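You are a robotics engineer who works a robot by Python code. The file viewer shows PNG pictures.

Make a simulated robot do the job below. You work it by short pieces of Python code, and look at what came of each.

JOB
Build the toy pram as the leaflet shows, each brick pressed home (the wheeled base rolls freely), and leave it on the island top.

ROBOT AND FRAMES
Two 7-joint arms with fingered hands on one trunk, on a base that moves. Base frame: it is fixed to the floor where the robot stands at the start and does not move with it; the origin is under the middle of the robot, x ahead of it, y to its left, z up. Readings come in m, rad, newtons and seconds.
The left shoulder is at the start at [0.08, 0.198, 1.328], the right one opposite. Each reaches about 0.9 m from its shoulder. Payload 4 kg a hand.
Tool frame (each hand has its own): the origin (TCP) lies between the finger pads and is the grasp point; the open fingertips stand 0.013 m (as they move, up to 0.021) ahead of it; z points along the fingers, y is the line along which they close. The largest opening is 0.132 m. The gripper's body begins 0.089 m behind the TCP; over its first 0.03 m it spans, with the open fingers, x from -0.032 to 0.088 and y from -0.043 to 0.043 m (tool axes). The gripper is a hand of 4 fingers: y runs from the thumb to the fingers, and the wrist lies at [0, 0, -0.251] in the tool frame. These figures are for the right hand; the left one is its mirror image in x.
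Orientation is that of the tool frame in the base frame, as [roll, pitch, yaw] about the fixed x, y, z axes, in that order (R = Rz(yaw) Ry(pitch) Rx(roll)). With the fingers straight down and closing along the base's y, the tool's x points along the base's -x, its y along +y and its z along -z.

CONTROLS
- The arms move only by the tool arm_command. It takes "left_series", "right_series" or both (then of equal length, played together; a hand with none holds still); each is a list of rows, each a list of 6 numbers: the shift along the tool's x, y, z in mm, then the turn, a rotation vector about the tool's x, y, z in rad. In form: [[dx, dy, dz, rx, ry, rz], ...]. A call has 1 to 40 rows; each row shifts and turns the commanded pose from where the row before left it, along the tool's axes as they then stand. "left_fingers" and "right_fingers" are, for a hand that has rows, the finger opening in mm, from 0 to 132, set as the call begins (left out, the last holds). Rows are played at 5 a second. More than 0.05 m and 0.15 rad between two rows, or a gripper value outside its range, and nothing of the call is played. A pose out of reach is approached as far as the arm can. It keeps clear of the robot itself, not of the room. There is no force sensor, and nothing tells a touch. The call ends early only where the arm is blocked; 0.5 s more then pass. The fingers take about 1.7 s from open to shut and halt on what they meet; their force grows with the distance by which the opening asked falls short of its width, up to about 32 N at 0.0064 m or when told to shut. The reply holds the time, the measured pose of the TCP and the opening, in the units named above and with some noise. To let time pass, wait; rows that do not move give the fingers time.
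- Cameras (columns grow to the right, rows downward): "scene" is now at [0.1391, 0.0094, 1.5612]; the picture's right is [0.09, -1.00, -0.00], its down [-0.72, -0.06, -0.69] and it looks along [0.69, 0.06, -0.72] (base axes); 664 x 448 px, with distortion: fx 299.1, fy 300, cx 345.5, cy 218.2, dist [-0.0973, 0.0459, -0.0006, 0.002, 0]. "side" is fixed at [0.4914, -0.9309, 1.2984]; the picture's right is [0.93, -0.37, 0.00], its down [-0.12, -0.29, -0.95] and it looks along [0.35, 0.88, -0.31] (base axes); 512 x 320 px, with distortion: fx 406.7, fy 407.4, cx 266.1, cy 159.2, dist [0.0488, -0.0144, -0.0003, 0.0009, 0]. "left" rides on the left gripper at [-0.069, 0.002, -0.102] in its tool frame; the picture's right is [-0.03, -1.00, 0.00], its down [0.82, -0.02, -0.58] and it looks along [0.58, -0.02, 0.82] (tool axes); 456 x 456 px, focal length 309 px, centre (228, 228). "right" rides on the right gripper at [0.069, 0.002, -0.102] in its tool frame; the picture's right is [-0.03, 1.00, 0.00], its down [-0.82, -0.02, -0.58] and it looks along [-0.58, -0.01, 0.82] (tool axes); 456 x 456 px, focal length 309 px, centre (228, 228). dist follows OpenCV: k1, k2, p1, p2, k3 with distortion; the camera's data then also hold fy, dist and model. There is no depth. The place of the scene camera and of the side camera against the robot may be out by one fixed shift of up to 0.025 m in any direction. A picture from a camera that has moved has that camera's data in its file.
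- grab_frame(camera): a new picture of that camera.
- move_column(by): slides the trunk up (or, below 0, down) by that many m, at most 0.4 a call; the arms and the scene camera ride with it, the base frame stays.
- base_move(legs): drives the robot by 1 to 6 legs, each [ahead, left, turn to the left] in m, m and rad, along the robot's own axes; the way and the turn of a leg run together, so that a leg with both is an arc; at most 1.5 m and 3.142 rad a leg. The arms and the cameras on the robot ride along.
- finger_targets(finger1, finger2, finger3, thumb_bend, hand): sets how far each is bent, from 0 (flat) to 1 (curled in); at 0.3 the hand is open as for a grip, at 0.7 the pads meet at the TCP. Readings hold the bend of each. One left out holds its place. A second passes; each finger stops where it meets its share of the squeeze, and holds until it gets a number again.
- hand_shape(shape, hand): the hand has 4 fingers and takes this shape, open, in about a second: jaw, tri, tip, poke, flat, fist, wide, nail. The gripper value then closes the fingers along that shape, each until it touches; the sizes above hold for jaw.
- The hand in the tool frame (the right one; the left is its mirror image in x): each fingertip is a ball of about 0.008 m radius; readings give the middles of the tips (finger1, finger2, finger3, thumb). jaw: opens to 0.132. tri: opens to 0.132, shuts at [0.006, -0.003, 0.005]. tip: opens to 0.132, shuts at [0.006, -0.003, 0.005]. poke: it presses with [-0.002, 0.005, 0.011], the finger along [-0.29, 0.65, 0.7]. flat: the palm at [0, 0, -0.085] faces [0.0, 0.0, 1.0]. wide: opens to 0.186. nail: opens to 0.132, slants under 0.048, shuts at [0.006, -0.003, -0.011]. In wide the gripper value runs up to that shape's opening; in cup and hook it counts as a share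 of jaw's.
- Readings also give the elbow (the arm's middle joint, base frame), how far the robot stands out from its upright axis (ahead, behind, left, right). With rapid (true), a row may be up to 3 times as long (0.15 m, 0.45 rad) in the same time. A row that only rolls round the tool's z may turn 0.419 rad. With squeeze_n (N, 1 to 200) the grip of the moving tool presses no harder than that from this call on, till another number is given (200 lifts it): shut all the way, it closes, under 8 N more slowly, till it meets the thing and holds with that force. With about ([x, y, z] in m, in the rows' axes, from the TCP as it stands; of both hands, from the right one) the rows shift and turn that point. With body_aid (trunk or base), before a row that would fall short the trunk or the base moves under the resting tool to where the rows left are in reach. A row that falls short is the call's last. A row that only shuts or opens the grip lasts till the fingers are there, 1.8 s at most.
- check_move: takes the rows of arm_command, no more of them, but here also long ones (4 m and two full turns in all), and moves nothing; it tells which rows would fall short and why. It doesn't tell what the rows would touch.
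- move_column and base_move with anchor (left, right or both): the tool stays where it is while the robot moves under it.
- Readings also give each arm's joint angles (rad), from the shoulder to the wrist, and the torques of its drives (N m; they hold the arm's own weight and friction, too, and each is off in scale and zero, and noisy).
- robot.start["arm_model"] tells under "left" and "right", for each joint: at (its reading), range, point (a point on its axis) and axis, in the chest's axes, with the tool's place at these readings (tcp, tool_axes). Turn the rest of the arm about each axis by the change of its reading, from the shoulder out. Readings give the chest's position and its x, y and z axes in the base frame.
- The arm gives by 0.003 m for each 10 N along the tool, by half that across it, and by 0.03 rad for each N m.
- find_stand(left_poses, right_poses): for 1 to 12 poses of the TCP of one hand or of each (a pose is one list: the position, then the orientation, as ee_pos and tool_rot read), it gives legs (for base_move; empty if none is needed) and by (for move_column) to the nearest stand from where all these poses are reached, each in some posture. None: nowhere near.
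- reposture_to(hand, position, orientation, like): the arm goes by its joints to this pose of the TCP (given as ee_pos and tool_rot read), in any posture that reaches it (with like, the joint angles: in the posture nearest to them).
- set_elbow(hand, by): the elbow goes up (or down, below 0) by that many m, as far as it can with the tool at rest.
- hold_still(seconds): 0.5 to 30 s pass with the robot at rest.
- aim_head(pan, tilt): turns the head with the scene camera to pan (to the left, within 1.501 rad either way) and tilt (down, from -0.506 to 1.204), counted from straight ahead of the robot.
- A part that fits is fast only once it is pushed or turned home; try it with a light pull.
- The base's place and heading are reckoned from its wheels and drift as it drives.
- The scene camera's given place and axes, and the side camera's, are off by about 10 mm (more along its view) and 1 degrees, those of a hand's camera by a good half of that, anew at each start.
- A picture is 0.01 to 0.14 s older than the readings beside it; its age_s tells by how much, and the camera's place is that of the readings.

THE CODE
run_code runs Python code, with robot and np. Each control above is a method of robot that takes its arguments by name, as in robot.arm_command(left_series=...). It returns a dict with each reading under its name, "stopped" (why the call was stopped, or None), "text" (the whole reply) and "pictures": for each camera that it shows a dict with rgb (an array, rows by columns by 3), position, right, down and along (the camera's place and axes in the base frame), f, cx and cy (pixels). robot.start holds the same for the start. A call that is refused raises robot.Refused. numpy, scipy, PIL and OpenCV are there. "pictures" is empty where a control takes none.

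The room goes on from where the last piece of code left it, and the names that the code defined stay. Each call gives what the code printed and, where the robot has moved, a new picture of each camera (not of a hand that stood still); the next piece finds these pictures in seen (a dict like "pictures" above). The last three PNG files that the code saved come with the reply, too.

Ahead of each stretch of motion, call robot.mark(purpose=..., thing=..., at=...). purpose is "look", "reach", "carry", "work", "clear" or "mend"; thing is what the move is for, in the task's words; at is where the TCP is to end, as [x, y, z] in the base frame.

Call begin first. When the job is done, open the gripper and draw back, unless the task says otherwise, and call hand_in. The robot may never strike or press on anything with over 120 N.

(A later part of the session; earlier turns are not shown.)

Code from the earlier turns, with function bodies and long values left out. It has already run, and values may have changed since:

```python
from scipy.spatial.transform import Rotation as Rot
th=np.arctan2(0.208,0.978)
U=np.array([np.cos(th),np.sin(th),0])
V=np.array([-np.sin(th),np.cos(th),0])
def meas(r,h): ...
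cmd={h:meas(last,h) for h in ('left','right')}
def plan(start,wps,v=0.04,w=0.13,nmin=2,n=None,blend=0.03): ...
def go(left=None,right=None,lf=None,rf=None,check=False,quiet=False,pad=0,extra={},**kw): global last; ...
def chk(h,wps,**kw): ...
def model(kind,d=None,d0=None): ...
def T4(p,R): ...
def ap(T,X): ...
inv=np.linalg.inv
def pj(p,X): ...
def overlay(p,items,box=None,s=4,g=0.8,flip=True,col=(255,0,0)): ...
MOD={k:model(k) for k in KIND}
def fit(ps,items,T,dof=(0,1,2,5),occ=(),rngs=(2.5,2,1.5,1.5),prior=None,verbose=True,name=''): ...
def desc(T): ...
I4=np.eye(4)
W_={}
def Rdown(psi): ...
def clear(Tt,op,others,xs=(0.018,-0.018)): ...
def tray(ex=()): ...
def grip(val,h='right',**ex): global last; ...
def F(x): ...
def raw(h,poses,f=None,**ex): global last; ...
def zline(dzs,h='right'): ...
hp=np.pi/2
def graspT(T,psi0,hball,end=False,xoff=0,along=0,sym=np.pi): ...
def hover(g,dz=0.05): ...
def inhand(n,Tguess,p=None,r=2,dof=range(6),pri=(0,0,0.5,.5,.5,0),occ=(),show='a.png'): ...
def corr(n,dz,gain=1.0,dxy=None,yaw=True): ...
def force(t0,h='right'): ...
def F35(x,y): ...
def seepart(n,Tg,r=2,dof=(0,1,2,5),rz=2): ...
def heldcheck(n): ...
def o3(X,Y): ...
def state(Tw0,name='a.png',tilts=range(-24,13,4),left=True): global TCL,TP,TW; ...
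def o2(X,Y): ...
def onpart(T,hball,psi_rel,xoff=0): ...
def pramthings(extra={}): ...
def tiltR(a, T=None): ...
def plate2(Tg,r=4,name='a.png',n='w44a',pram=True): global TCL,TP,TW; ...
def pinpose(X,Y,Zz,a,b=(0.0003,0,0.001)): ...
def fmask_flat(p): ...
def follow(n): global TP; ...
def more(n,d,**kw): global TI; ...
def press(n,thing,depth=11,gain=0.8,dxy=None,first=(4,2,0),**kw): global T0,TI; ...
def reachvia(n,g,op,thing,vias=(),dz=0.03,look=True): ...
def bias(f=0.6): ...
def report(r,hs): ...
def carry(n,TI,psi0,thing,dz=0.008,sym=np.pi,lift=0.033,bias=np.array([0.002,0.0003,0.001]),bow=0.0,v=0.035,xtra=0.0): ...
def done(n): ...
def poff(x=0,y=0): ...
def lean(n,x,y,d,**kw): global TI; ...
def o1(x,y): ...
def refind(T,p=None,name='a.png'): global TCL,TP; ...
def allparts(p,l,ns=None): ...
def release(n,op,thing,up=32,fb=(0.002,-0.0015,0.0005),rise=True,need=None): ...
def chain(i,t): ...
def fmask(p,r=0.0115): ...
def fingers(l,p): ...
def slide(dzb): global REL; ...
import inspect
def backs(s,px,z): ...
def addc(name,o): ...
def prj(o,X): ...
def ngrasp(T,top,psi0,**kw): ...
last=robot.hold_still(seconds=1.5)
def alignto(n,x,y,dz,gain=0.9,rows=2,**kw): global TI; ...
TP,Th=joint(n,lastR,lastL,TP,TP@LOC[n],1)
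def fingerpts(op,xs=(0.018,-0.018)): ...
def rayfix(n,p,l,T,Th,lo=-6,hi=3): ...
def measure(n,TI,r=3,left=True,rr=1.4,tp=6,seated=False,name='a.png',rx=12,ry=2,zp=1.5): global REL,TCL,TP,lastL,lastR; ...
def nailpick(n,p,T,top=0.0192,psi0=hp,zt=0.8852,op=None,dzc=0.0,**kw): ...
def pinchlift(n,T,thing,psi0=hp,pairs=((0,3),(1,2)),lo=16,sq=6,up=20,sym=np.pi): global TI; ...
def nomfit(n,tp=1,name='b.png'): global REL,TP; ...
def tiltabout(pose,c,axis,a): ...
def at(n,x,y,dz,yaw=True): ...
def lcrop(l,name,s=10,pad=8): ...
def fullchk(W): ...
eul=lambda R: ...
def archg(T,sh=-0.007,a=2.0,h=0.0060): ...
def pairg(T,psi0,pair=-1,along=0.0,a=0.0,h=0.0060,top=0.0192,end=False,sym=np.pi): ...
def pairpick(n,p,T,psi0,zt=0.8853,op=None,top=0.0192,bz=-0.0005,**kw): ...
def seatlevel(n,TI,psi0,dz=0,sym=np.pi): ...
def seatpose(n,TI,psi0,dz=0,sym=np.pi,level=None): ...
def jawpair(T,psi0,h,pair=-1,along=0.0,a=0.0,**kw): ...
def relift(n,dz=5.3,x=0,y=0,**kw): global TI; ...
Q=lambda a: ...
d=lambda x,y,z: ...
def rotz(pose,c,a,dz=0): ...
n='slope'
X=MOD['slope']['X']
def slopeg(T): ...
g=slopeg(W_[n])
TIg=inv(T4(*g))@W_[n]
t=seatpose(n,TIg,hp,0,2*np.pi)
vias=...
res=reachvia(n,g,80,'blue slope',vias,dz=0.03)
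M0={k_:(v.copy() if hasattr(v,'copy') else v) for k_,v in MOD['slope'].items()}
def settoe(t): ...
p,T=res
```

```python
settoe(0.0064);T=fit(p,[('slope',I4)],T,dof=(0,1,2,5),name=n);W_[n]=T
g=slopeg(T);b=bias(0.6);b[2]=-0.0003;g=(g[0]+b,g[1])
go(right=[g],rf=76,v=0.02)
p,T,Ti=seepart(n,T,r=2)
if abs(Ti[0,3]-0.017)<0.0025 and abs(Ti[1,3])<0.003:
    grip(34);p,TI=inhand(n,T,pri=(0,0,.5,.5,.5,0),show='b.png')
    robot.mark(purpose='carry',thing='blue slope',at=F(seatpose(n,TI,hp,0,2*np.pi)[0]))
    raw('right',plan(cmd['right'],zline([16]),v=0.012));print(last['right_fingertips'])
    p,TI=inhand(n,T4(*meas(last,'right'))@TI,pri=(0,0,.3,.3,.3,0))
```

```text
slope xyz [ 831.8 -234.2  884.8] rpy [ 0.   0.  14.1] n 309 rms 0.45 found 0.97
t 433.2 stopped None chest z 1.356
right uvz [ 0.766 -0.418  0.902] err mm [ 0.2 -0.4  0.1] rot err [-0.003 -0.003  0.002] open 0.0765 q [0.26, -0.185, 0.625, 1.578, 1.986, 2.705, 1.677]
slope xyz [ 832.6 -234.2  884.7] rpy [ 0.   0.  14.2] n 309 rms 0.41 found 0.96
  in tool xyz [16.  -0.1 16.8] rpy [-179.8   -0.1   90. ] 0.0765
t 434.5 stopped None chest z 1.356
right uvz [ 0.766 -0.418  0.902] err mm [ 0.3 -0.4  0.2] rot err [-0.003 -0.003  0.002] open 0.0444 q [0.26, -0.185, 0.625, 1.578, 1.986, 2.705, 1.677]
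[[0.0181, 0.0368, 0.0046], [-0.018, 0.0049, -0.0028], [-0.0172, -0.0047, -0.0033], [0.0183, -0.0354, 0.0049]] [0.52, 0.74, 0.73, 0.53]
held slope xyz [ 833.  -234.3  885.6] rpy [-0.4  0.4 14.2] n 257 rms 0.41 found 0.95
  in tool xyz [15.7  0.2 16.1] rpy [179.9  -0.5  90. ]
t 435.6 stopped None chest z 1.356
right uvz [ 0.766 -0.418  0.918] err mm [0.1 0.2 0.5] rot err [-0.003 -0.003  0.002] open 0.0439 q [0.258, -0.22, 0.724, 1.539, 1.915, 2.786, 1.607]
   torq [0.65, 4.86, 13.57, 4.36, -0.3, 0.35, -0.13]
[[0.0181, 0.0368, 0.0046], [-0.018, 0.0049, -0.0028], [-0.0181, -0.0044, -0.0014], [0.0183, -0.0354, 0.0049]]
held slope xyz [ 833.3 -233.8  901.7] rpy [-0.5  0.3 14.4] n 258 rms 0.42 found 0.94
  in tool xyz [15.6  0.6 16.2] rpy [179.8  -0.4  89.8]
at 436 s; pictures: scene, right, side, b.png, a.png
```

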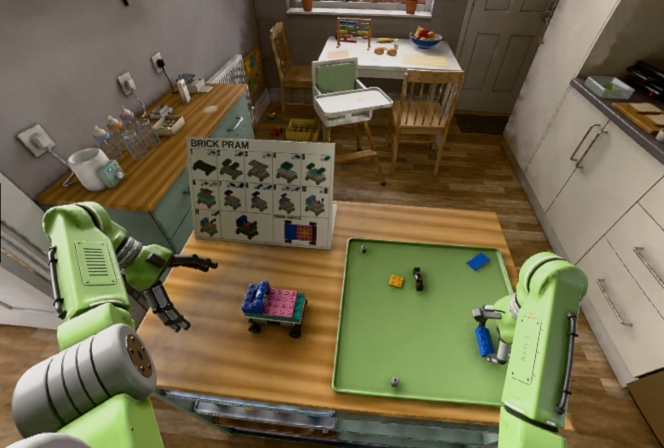

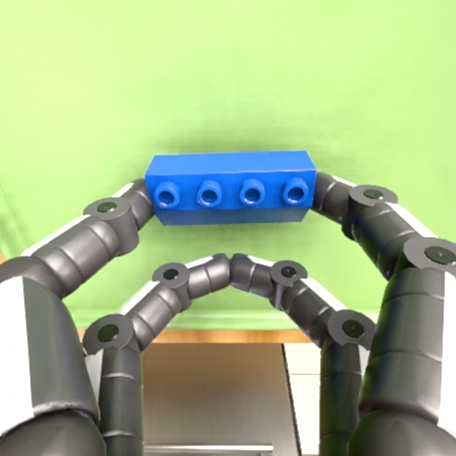

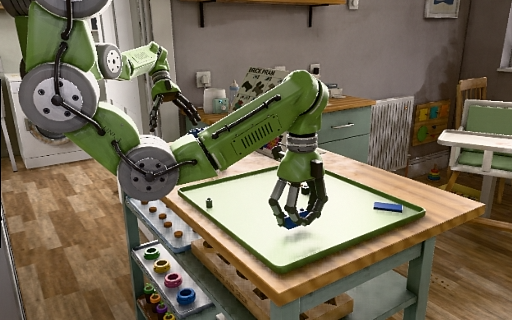

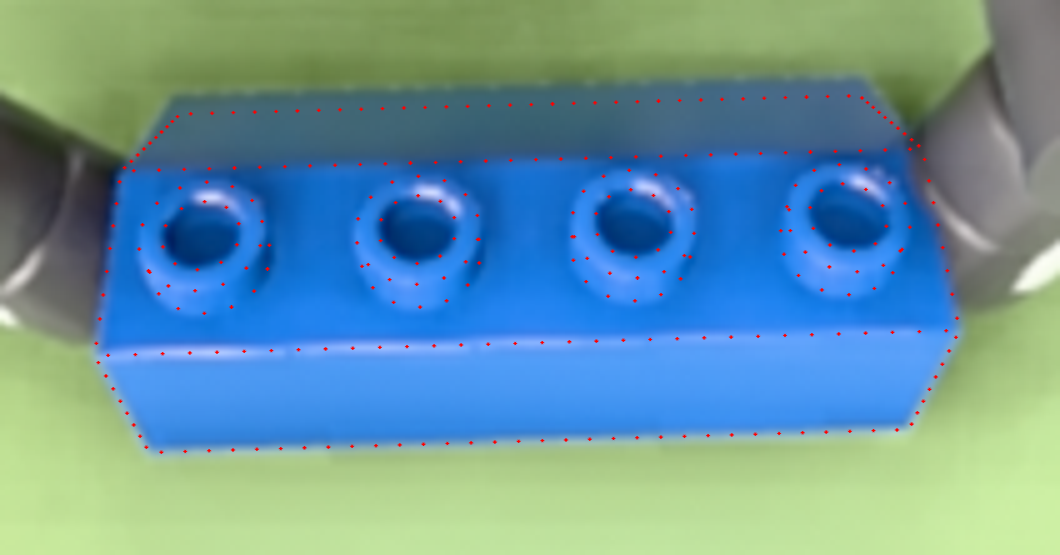

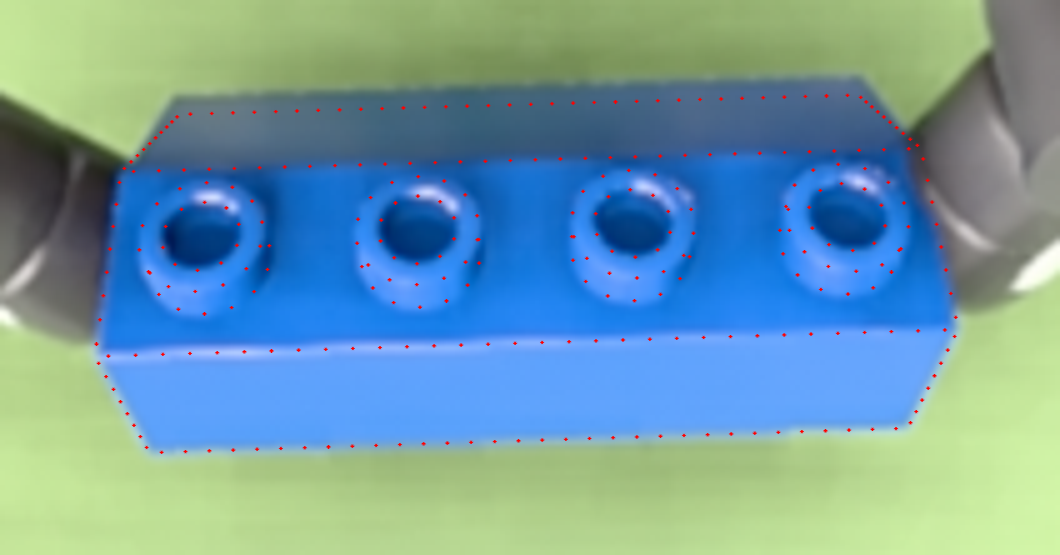

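```python
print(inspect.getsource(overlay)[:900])
t=seatpose(n,TI,hp,0,2*np.pi);print(np.degrees(Rot.from_matrix(t[1]@cmd['right'][1].T).as_rotvec()))
if carry(n,TI,hp,'blue slope',dz=0.008,sym=2*np.pi,lift=0.0,bias=poff(-3,-1),bow=0.06):
    print(last['right_fingertips']);TI=measure(n,TI,tp=2,rx=6,zp=3)
```

```text
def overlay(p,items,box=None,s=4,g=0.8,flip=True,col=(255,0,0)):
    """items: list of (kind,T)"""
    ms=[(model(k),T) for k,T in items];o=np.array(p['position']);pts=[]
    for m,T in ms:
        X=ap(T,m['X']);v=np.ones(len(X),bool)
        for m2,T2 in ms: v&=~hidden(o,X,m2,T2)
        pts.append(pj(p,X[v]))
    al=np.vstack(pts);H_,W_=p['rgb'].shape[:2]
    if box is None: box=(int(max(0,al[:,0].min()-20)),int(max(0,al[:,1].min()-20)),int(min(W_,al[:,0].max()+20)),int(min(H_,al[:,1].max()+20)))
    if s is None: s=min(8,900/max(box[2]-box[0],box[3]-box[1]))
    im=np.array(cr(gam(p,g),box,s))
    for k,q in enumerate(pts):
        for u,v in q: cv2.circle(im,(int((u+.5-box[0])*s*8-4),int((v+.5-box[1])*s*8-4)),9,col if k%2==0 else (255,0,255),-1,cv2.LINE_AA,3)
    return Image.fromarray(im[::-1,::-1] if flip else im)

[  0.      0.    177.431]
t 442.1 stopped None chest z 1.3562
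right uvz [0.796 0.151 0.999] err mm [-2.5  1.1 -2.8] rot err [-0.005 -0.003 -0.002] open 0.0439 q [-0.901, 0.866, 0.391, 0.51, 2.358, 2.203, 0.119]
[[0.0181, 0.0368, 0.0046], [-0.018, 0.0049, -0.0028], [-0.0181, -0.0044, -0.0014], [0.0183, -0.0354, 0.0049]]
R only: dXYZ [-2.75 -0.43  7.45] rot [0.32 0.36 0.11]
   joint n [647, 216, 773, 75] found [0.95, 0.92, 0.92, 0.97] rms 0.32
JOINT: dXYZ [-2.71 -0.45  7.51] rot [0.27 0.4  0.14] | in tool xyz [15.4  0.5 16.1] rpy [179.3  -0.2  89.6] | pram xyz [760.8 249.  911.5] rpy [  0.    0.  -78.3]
at 442 s; pictures: scene, right, side, a.png
```

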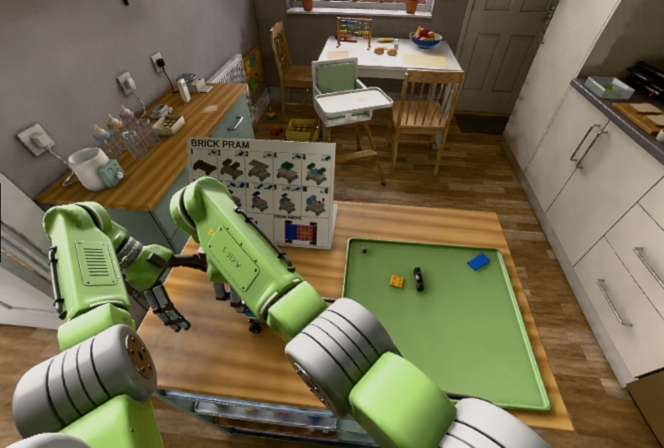

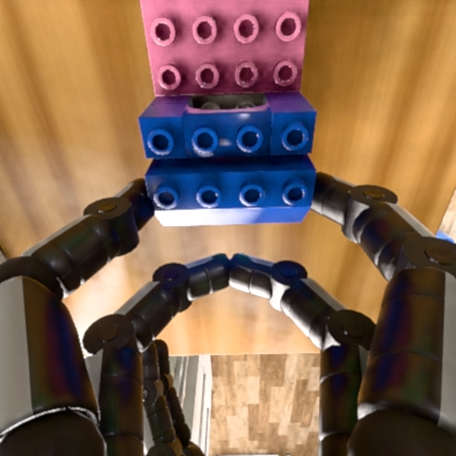

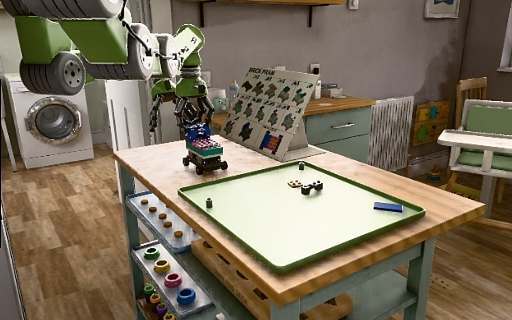

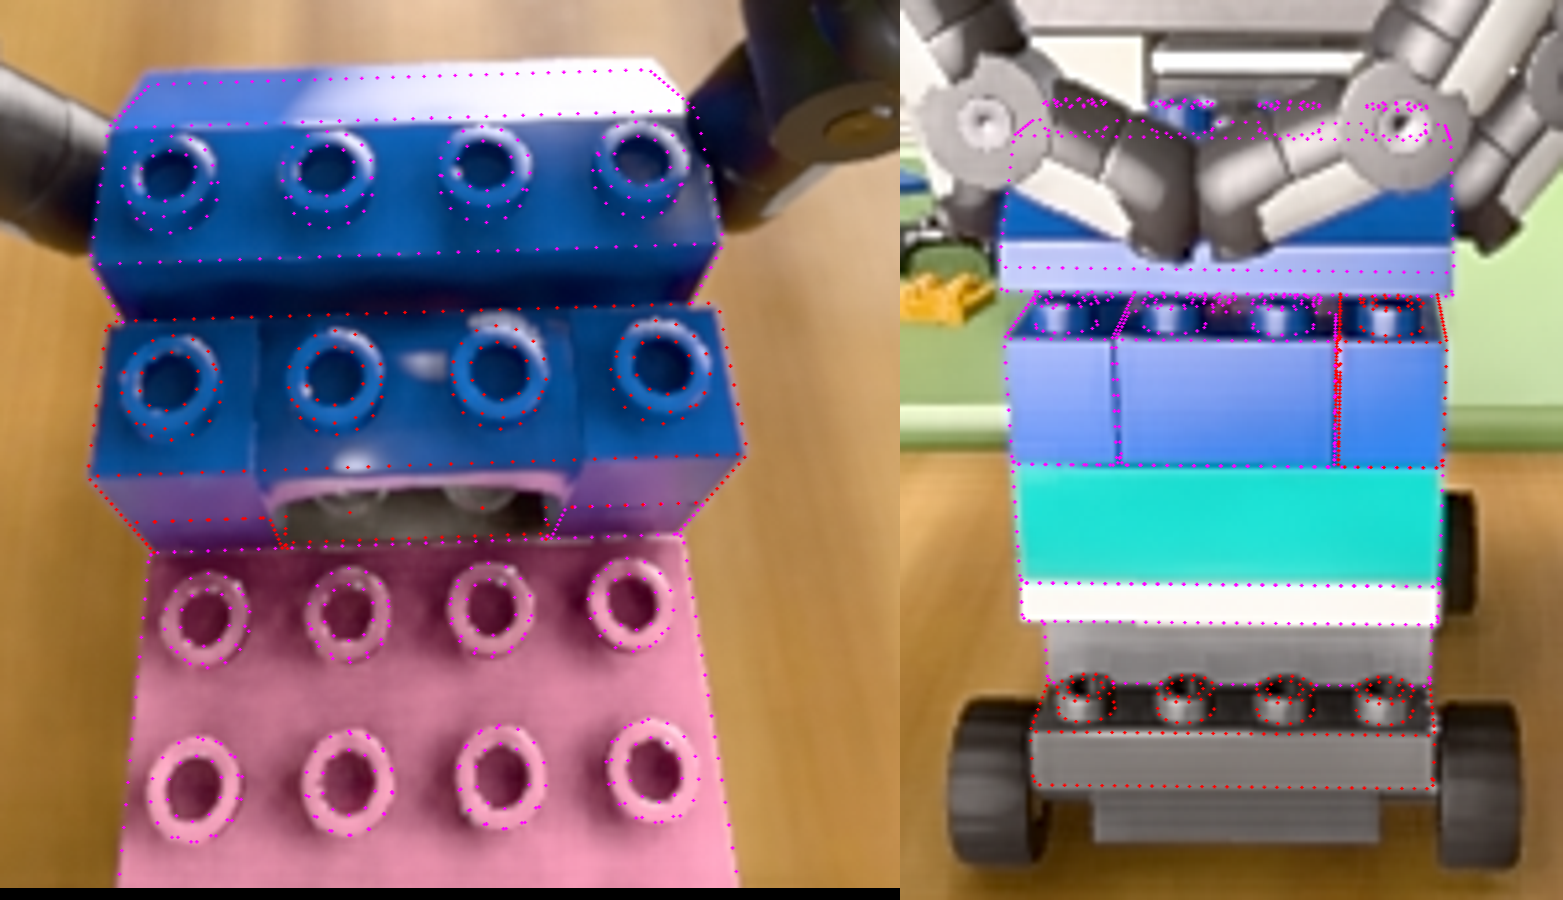

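```python
_model0=model
def model(k): return MOD['slope'] if k=='slope' else _model0(k)
alignto(n,-0.1,0,6.3,gain=1.0,rows=3,tp=2,zp=3)
```

```text
t 443.2 stopped None chest z 1.3562
right uvz [0.799 0.148 1.   ] err mm [-0.3  0.8 -1. ] rot err [-0.003 -0.002  0.001] open 0.0439 q [-0.897, 0.852, 0.403, 0.515, 2.354, 2.21, 0.11]
   torq [1.16, 13.72, 16.72, 5.09, -0.33, 0.2, -0.06]
[[0.0181, 0.0368, 0.0046], [-0.018, 0.0049, -0.0028], [-0.0181, -0.0044, -0.0014], [0.0183, -0.0354, 0.0049]]
R only: dXYZ [0.16 0.91 7.05] rot [0.25 0.52 0.08]
   joint n [646, 211, 775, 81] found [0.95, 0.92, 0.91, 0.96] rms 0.32
JOINT: dXYZ [0.12 0.9  6.97] rot [0.24 0.53 0.11] | in tool xyz [15.3  0.5 16.2] rpy [179.3  -0.2  89.6] | pram xyz [762.1 248.7 912.5] rpy [  0.    0.  -78.3]
at 443 s; pictures: scene, side, a.png
```

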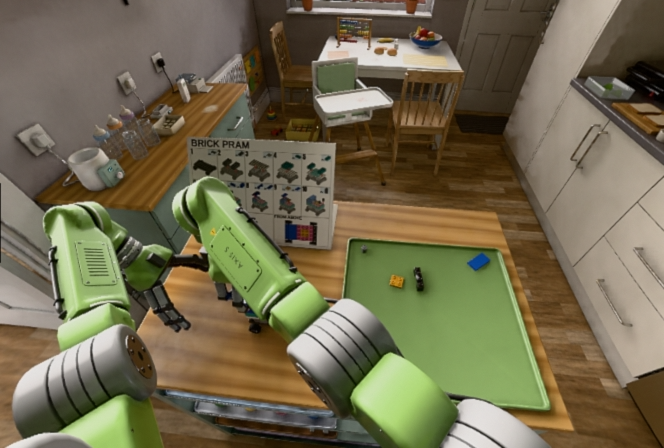

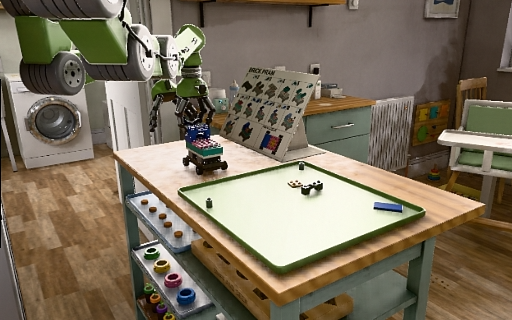

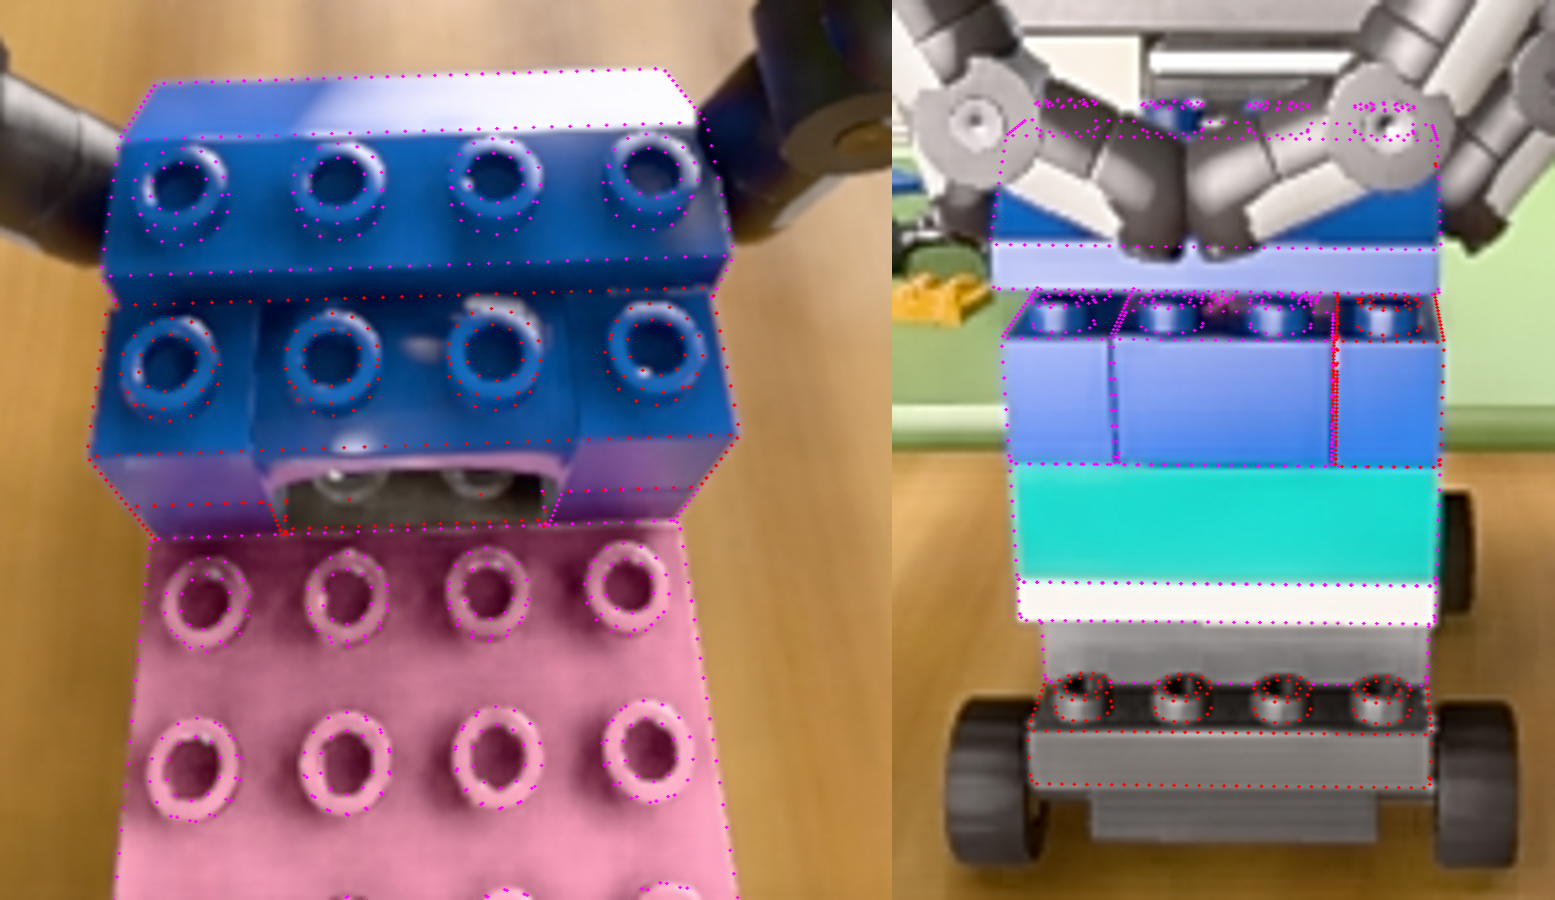

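```python
robot.mark(purpose='work',thing='blue slope',at=F(corr(n,0)[0]));T0=list(last['right_joint torques'])
raw('right',[at(n,0.1,y,d) for y,d in ((0.8,5),(0.6,3),(0.3,1.5),(0.1,0))]);print('F',force(T0));TI=measure(n,TI,rx=3,tp=2,zp=3)
```

```text
t 444.5 stopped None chest z 1.3563
right uvz [0.798 0.148 0.995] err mm [-0.3  0.5  1.6] rot err [-0.002 -0.004  0.003] open 0.0439 q [-0.897, 0.848, 0.396, 0.52, 2.36, 2.199, 0.119]
   torq [0.4, 11.68, 12.89, 3.73, -0.25, 0.2, -0.07]
F 5.06566836249969
R only: dXYZ [-0.35  0.09  3.  ] rot [ 0.3   1.86 -0.01]
   joint n [651, 208, 655, 68] found [0.94, 0.93, 0.93, 0.99] rms 0.33
JOINT: dXYZ [-0.2   0.05  3.22] rot [0.16 1.83 0.08] | in tool xyz [15.1  0.6 15.8] rpy [178.    0.   89.6] | pram xyz [762.2 248.5 912.2] rpy [  0.    0.  -78.3]
at 445 s; pictures: scene, right, side, a.png
```

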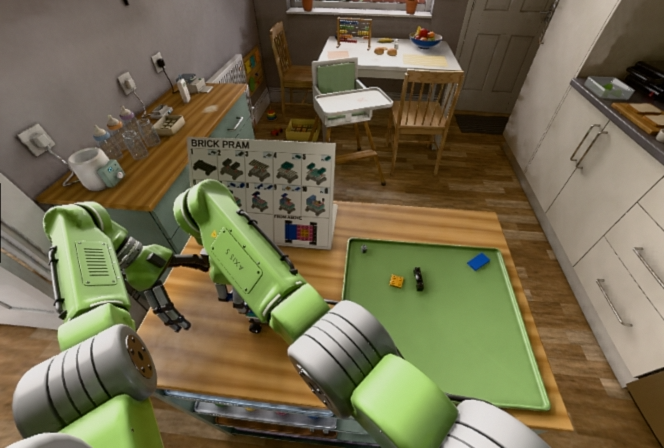

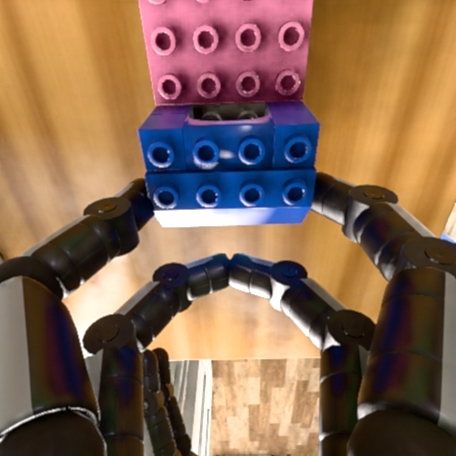

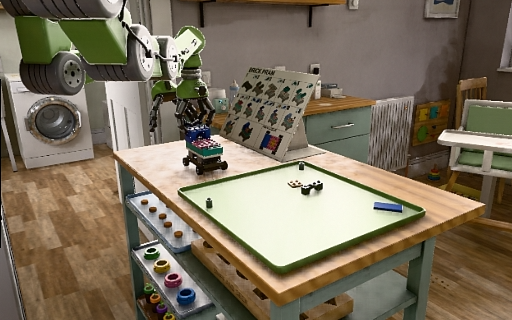

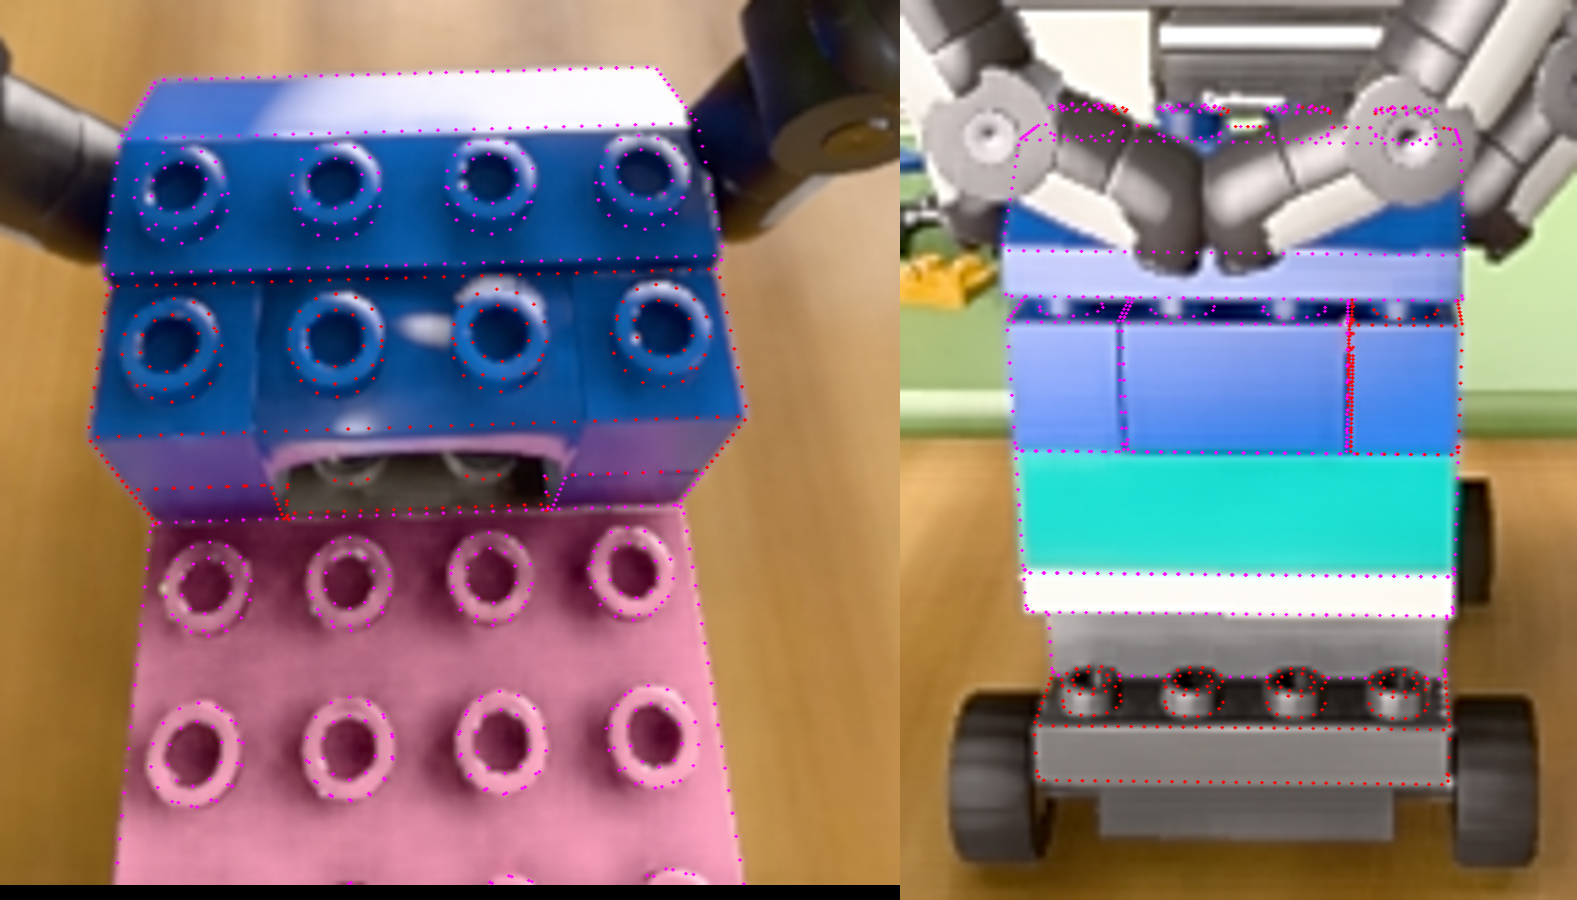

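```python
more(n,11,tp=1,zp=1)
```

```text
t 446.0 stopped None chest z 1.3551
right uvz [0.799 0.149 0.991] err mm [0.3 1.8 8. ] rot err [-0.004 -0.006 -0.001] open 0.0439 q [-0.897, 0.864, 0.368, 0.517, 2.374, 2.175, 0.136]
   torq [0.75, 7.24, 6.41, 1.33, -0.18, 0.01, -0.18]
F 14.51785865705735 [[0.0185, 0.0369, 0.0042], [-0.018, 0.0049, -0.0028], [-0.0181, -0.0044, -0.0014], [0.0183, -0.0354, 0.0049]]
R only: dXYZ [-0.16  0.03 -0.02] rot [ 0.24  1.73 -0.01]
   joint n [646, 206, 602, 78] found [0.94, 0.85, 0.97, 0.97] rms 0.33
JOINT: dXYZ [-0.01 -0.06  0.14] rot [0.09 1.72 0.11] | in tool xyz [15.5  0.7 14.8] rpy [178.    0.2  89.8] | pram xyz [762.5 249.4 911.7] rpy [  0.    0.  -78.7]
at 446 s; pictures: scene, right, side, b.png
```

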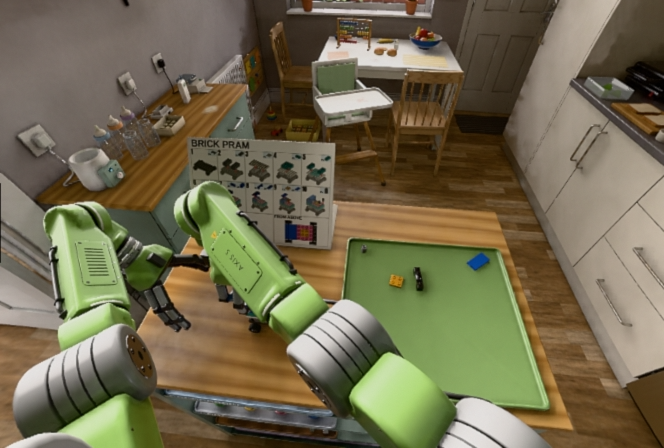

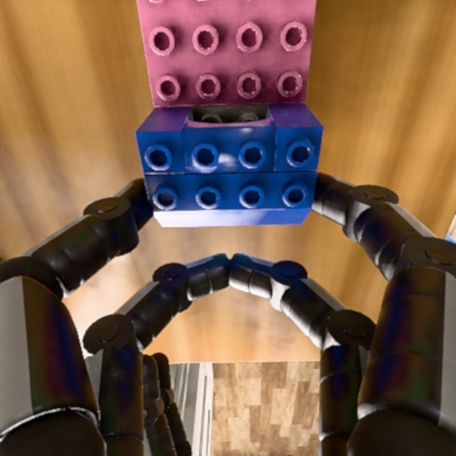

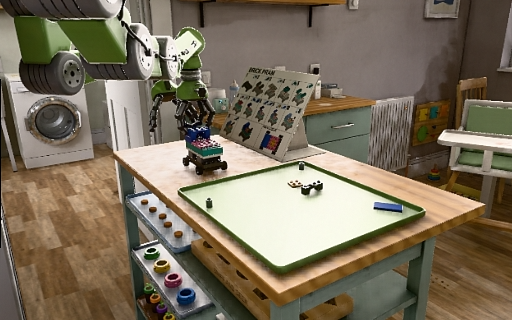

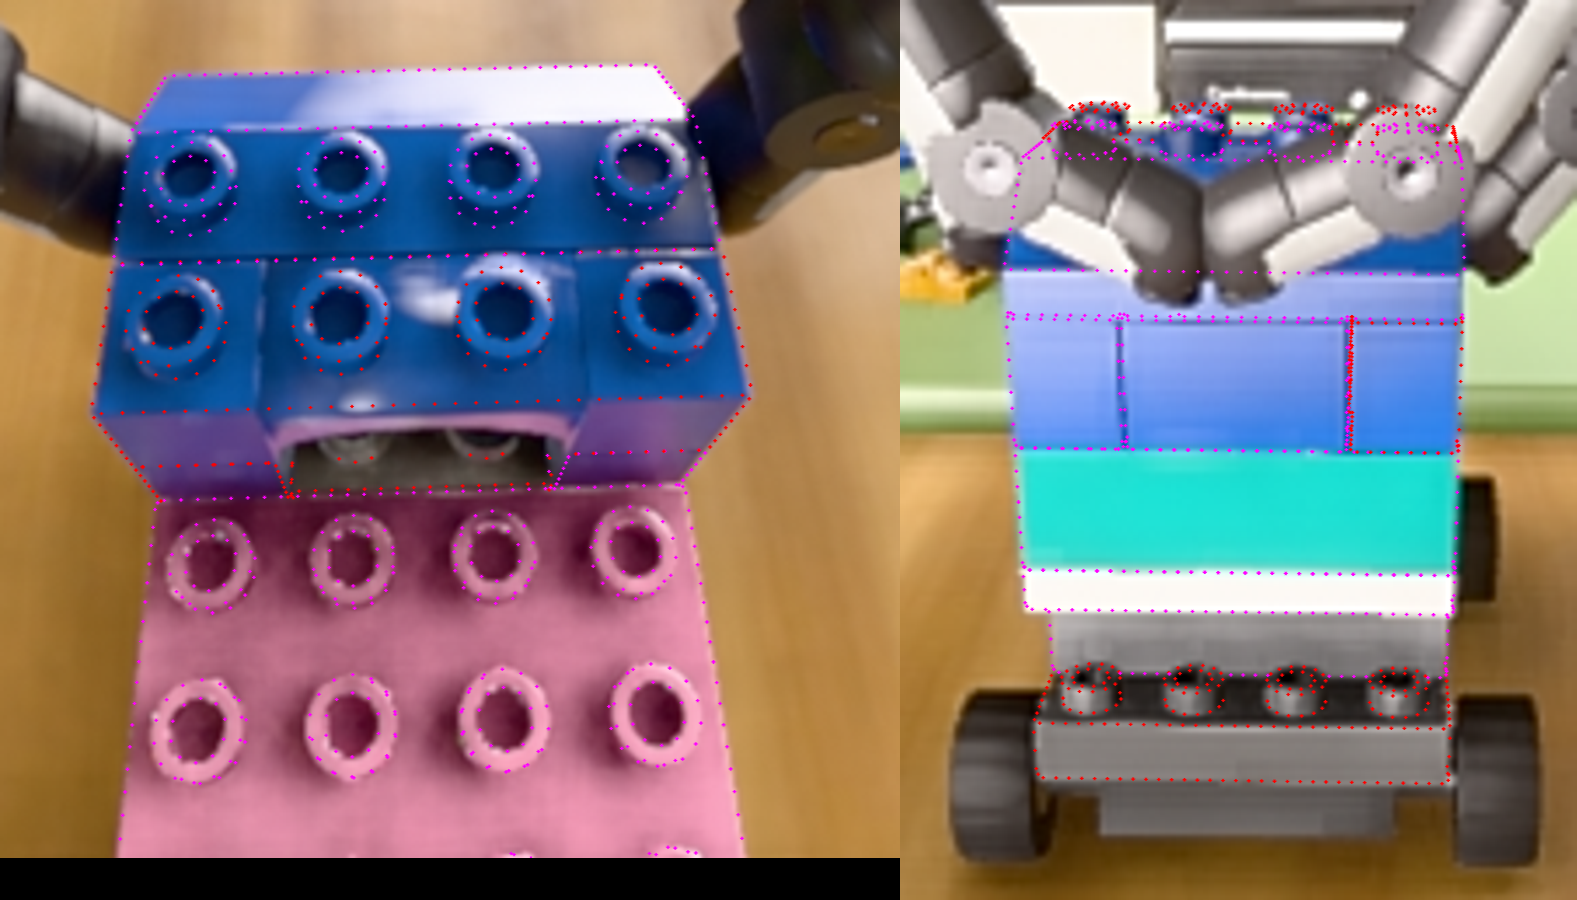

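```python
more(n,5.5,tp=0.5,zp=1);lcrop(lastL,'c.png',s=9)
```

```text
t 447.0 stopped None chest z 1.3556
right uvz [0.799 0.15  0.99 ] err mm [-0.3  2.6 12.9] rot err [-0.005 -0.007 -0.   ] open 0.0435 q [-0.899, 0.88, 0.349, 0.51, 2.382, 2.159, 0.147]
   torq [2.03, 3.16, 2.15, -0.12, -0.42, -0.55, -0.33]
F 21.657148516649936 [[0.0188, 0.0385, 0.0038], [-0.018, 0.0049, -0.0028], [-0.0181, -0.0044, -0.0014], [0.0173, -0.0334, 0.0052]]
R only: dXYZ [-0.42  0.06 -0.34] rot [-0.    0.5   0.05]
   joint n [645, 207, 599, 83] found [0.95, 0.92, 0.97, 0.98] rms 0.34
JOINT: dXYZ [0.07 0.04 0.38] rot [-0.17  0.43  0.02] | in tool xyz [15.5  1.  14. ] rpy [179.2   0.5  89.8] | pram xyz [761.6 250.2 911.7] rpy [  0.    0.  -78.6]
at 447 s; pictures: scene, side, b.png, c.png
```

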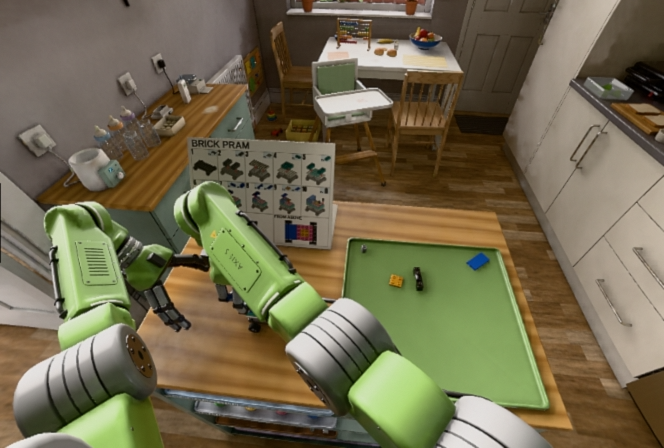

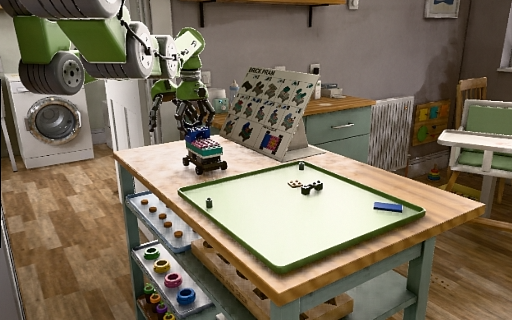

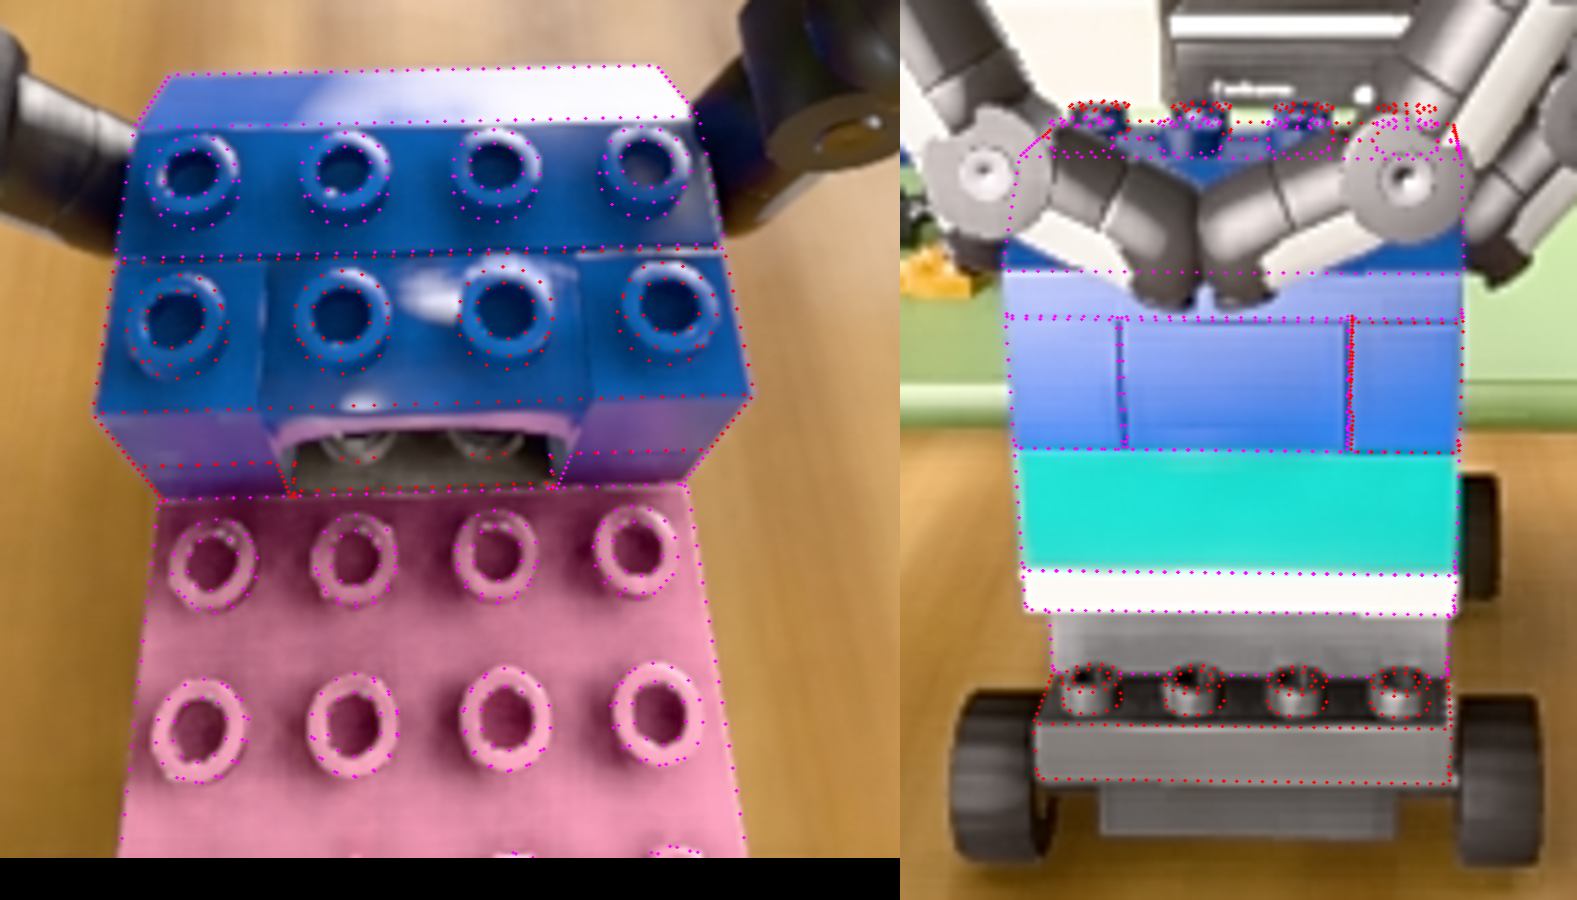

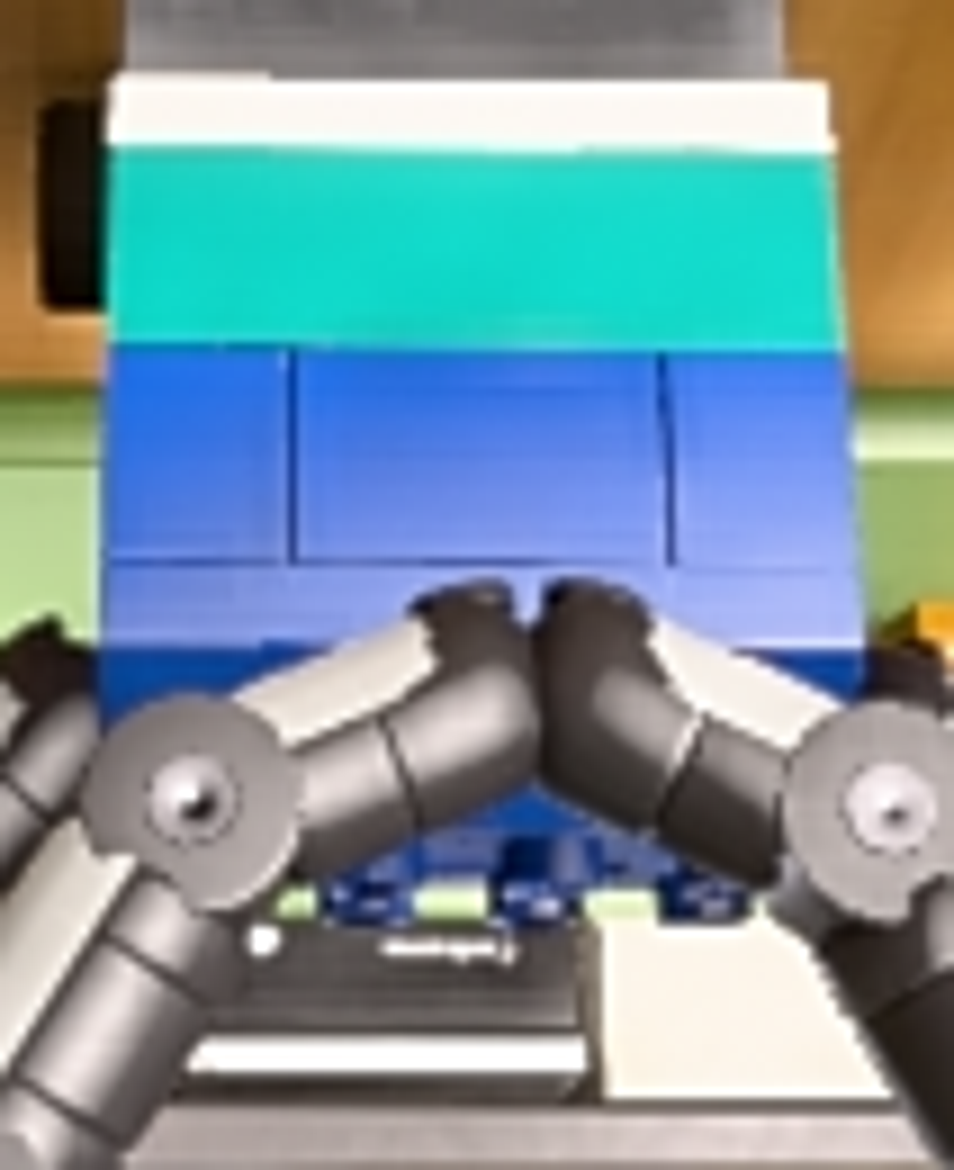

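```python
def seam(l,X,z,ys=(-28,-20,-10,-4,4,10,20,28)):
    from scipy.ndimage import map_coordinates
    G=l['rgb'][:,:,1];o=[]
    for y in ys:
        zz=np.arange(-2.5,2.51,0.25);P=np.array([[X,y+dy,z+d] for d in zz for dy in (-2,-1,0,1,2)])*1e-3;q=pj(l,ap(TP,P));v=map_coordinates(G,[q[:,1],q[:,0]],order=1).reshape(len(zz),5).mean(1)
        b=np.linspace(v[:2].mean(),v[-2:].mean(),len(v));o.append(((b-v)/b).sum()*0.25)
    return np.round(o,2)
l1=lastL;print(seam(l1,-63.8,64))
more(n,4,tp=0.5,zp=1);print(seam(lastL,-63.8,64));lcrop(lastL,'c.png',s=9)
```

```text
[ 0.07  0.15  0.14 -0.5  -0.42 -1.1   0.04  0.02]
t 447.8 stopped None chest z 1.3565
right uvz [0.799 0.15  0.99 ] err mm [-0.3  2.8 16.5] rot err [-0.004 -0.009 -0.   ] open 0.0435 q [-0.899, 0.887, 0.34, 0.506, 2.384, 2.152, 0.152]
   torq [0.43, 1.1, -1.18, -1.53, -0.1, -0.14, -0.22]
F 26.390721579899303 [[0.0188, 0.0385, 0.0038], [-0.018, 0.0049, -0.0028], [-0.0181, -0.0044, -0.0014], [0.0173, -0.0334, 0.0052]]
R only: dXYZ [-0.53  0.   -0.49] rot [-0.07  0.5   0.18]
   joint n [644, 203, 610, 83] found [0.95, 0.95, 0.97, 0.96] rms 0.35
JOINT: dXYZ [0.19 0.   0.54] rot [-0.13  0.36  0.09] | in tool xyz [15.7  1.  13.4] rpy [179.3   0.6  89.7] | pram xyz [761.6 250.4 911.7] rpy [  0.    0.  -78.6]
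[ 0.06  0.01  0.04 -0.95 -0.48 -0.53  0.13  0.14]
at 448 s; pictures: scene, side, b.png, c.png
```

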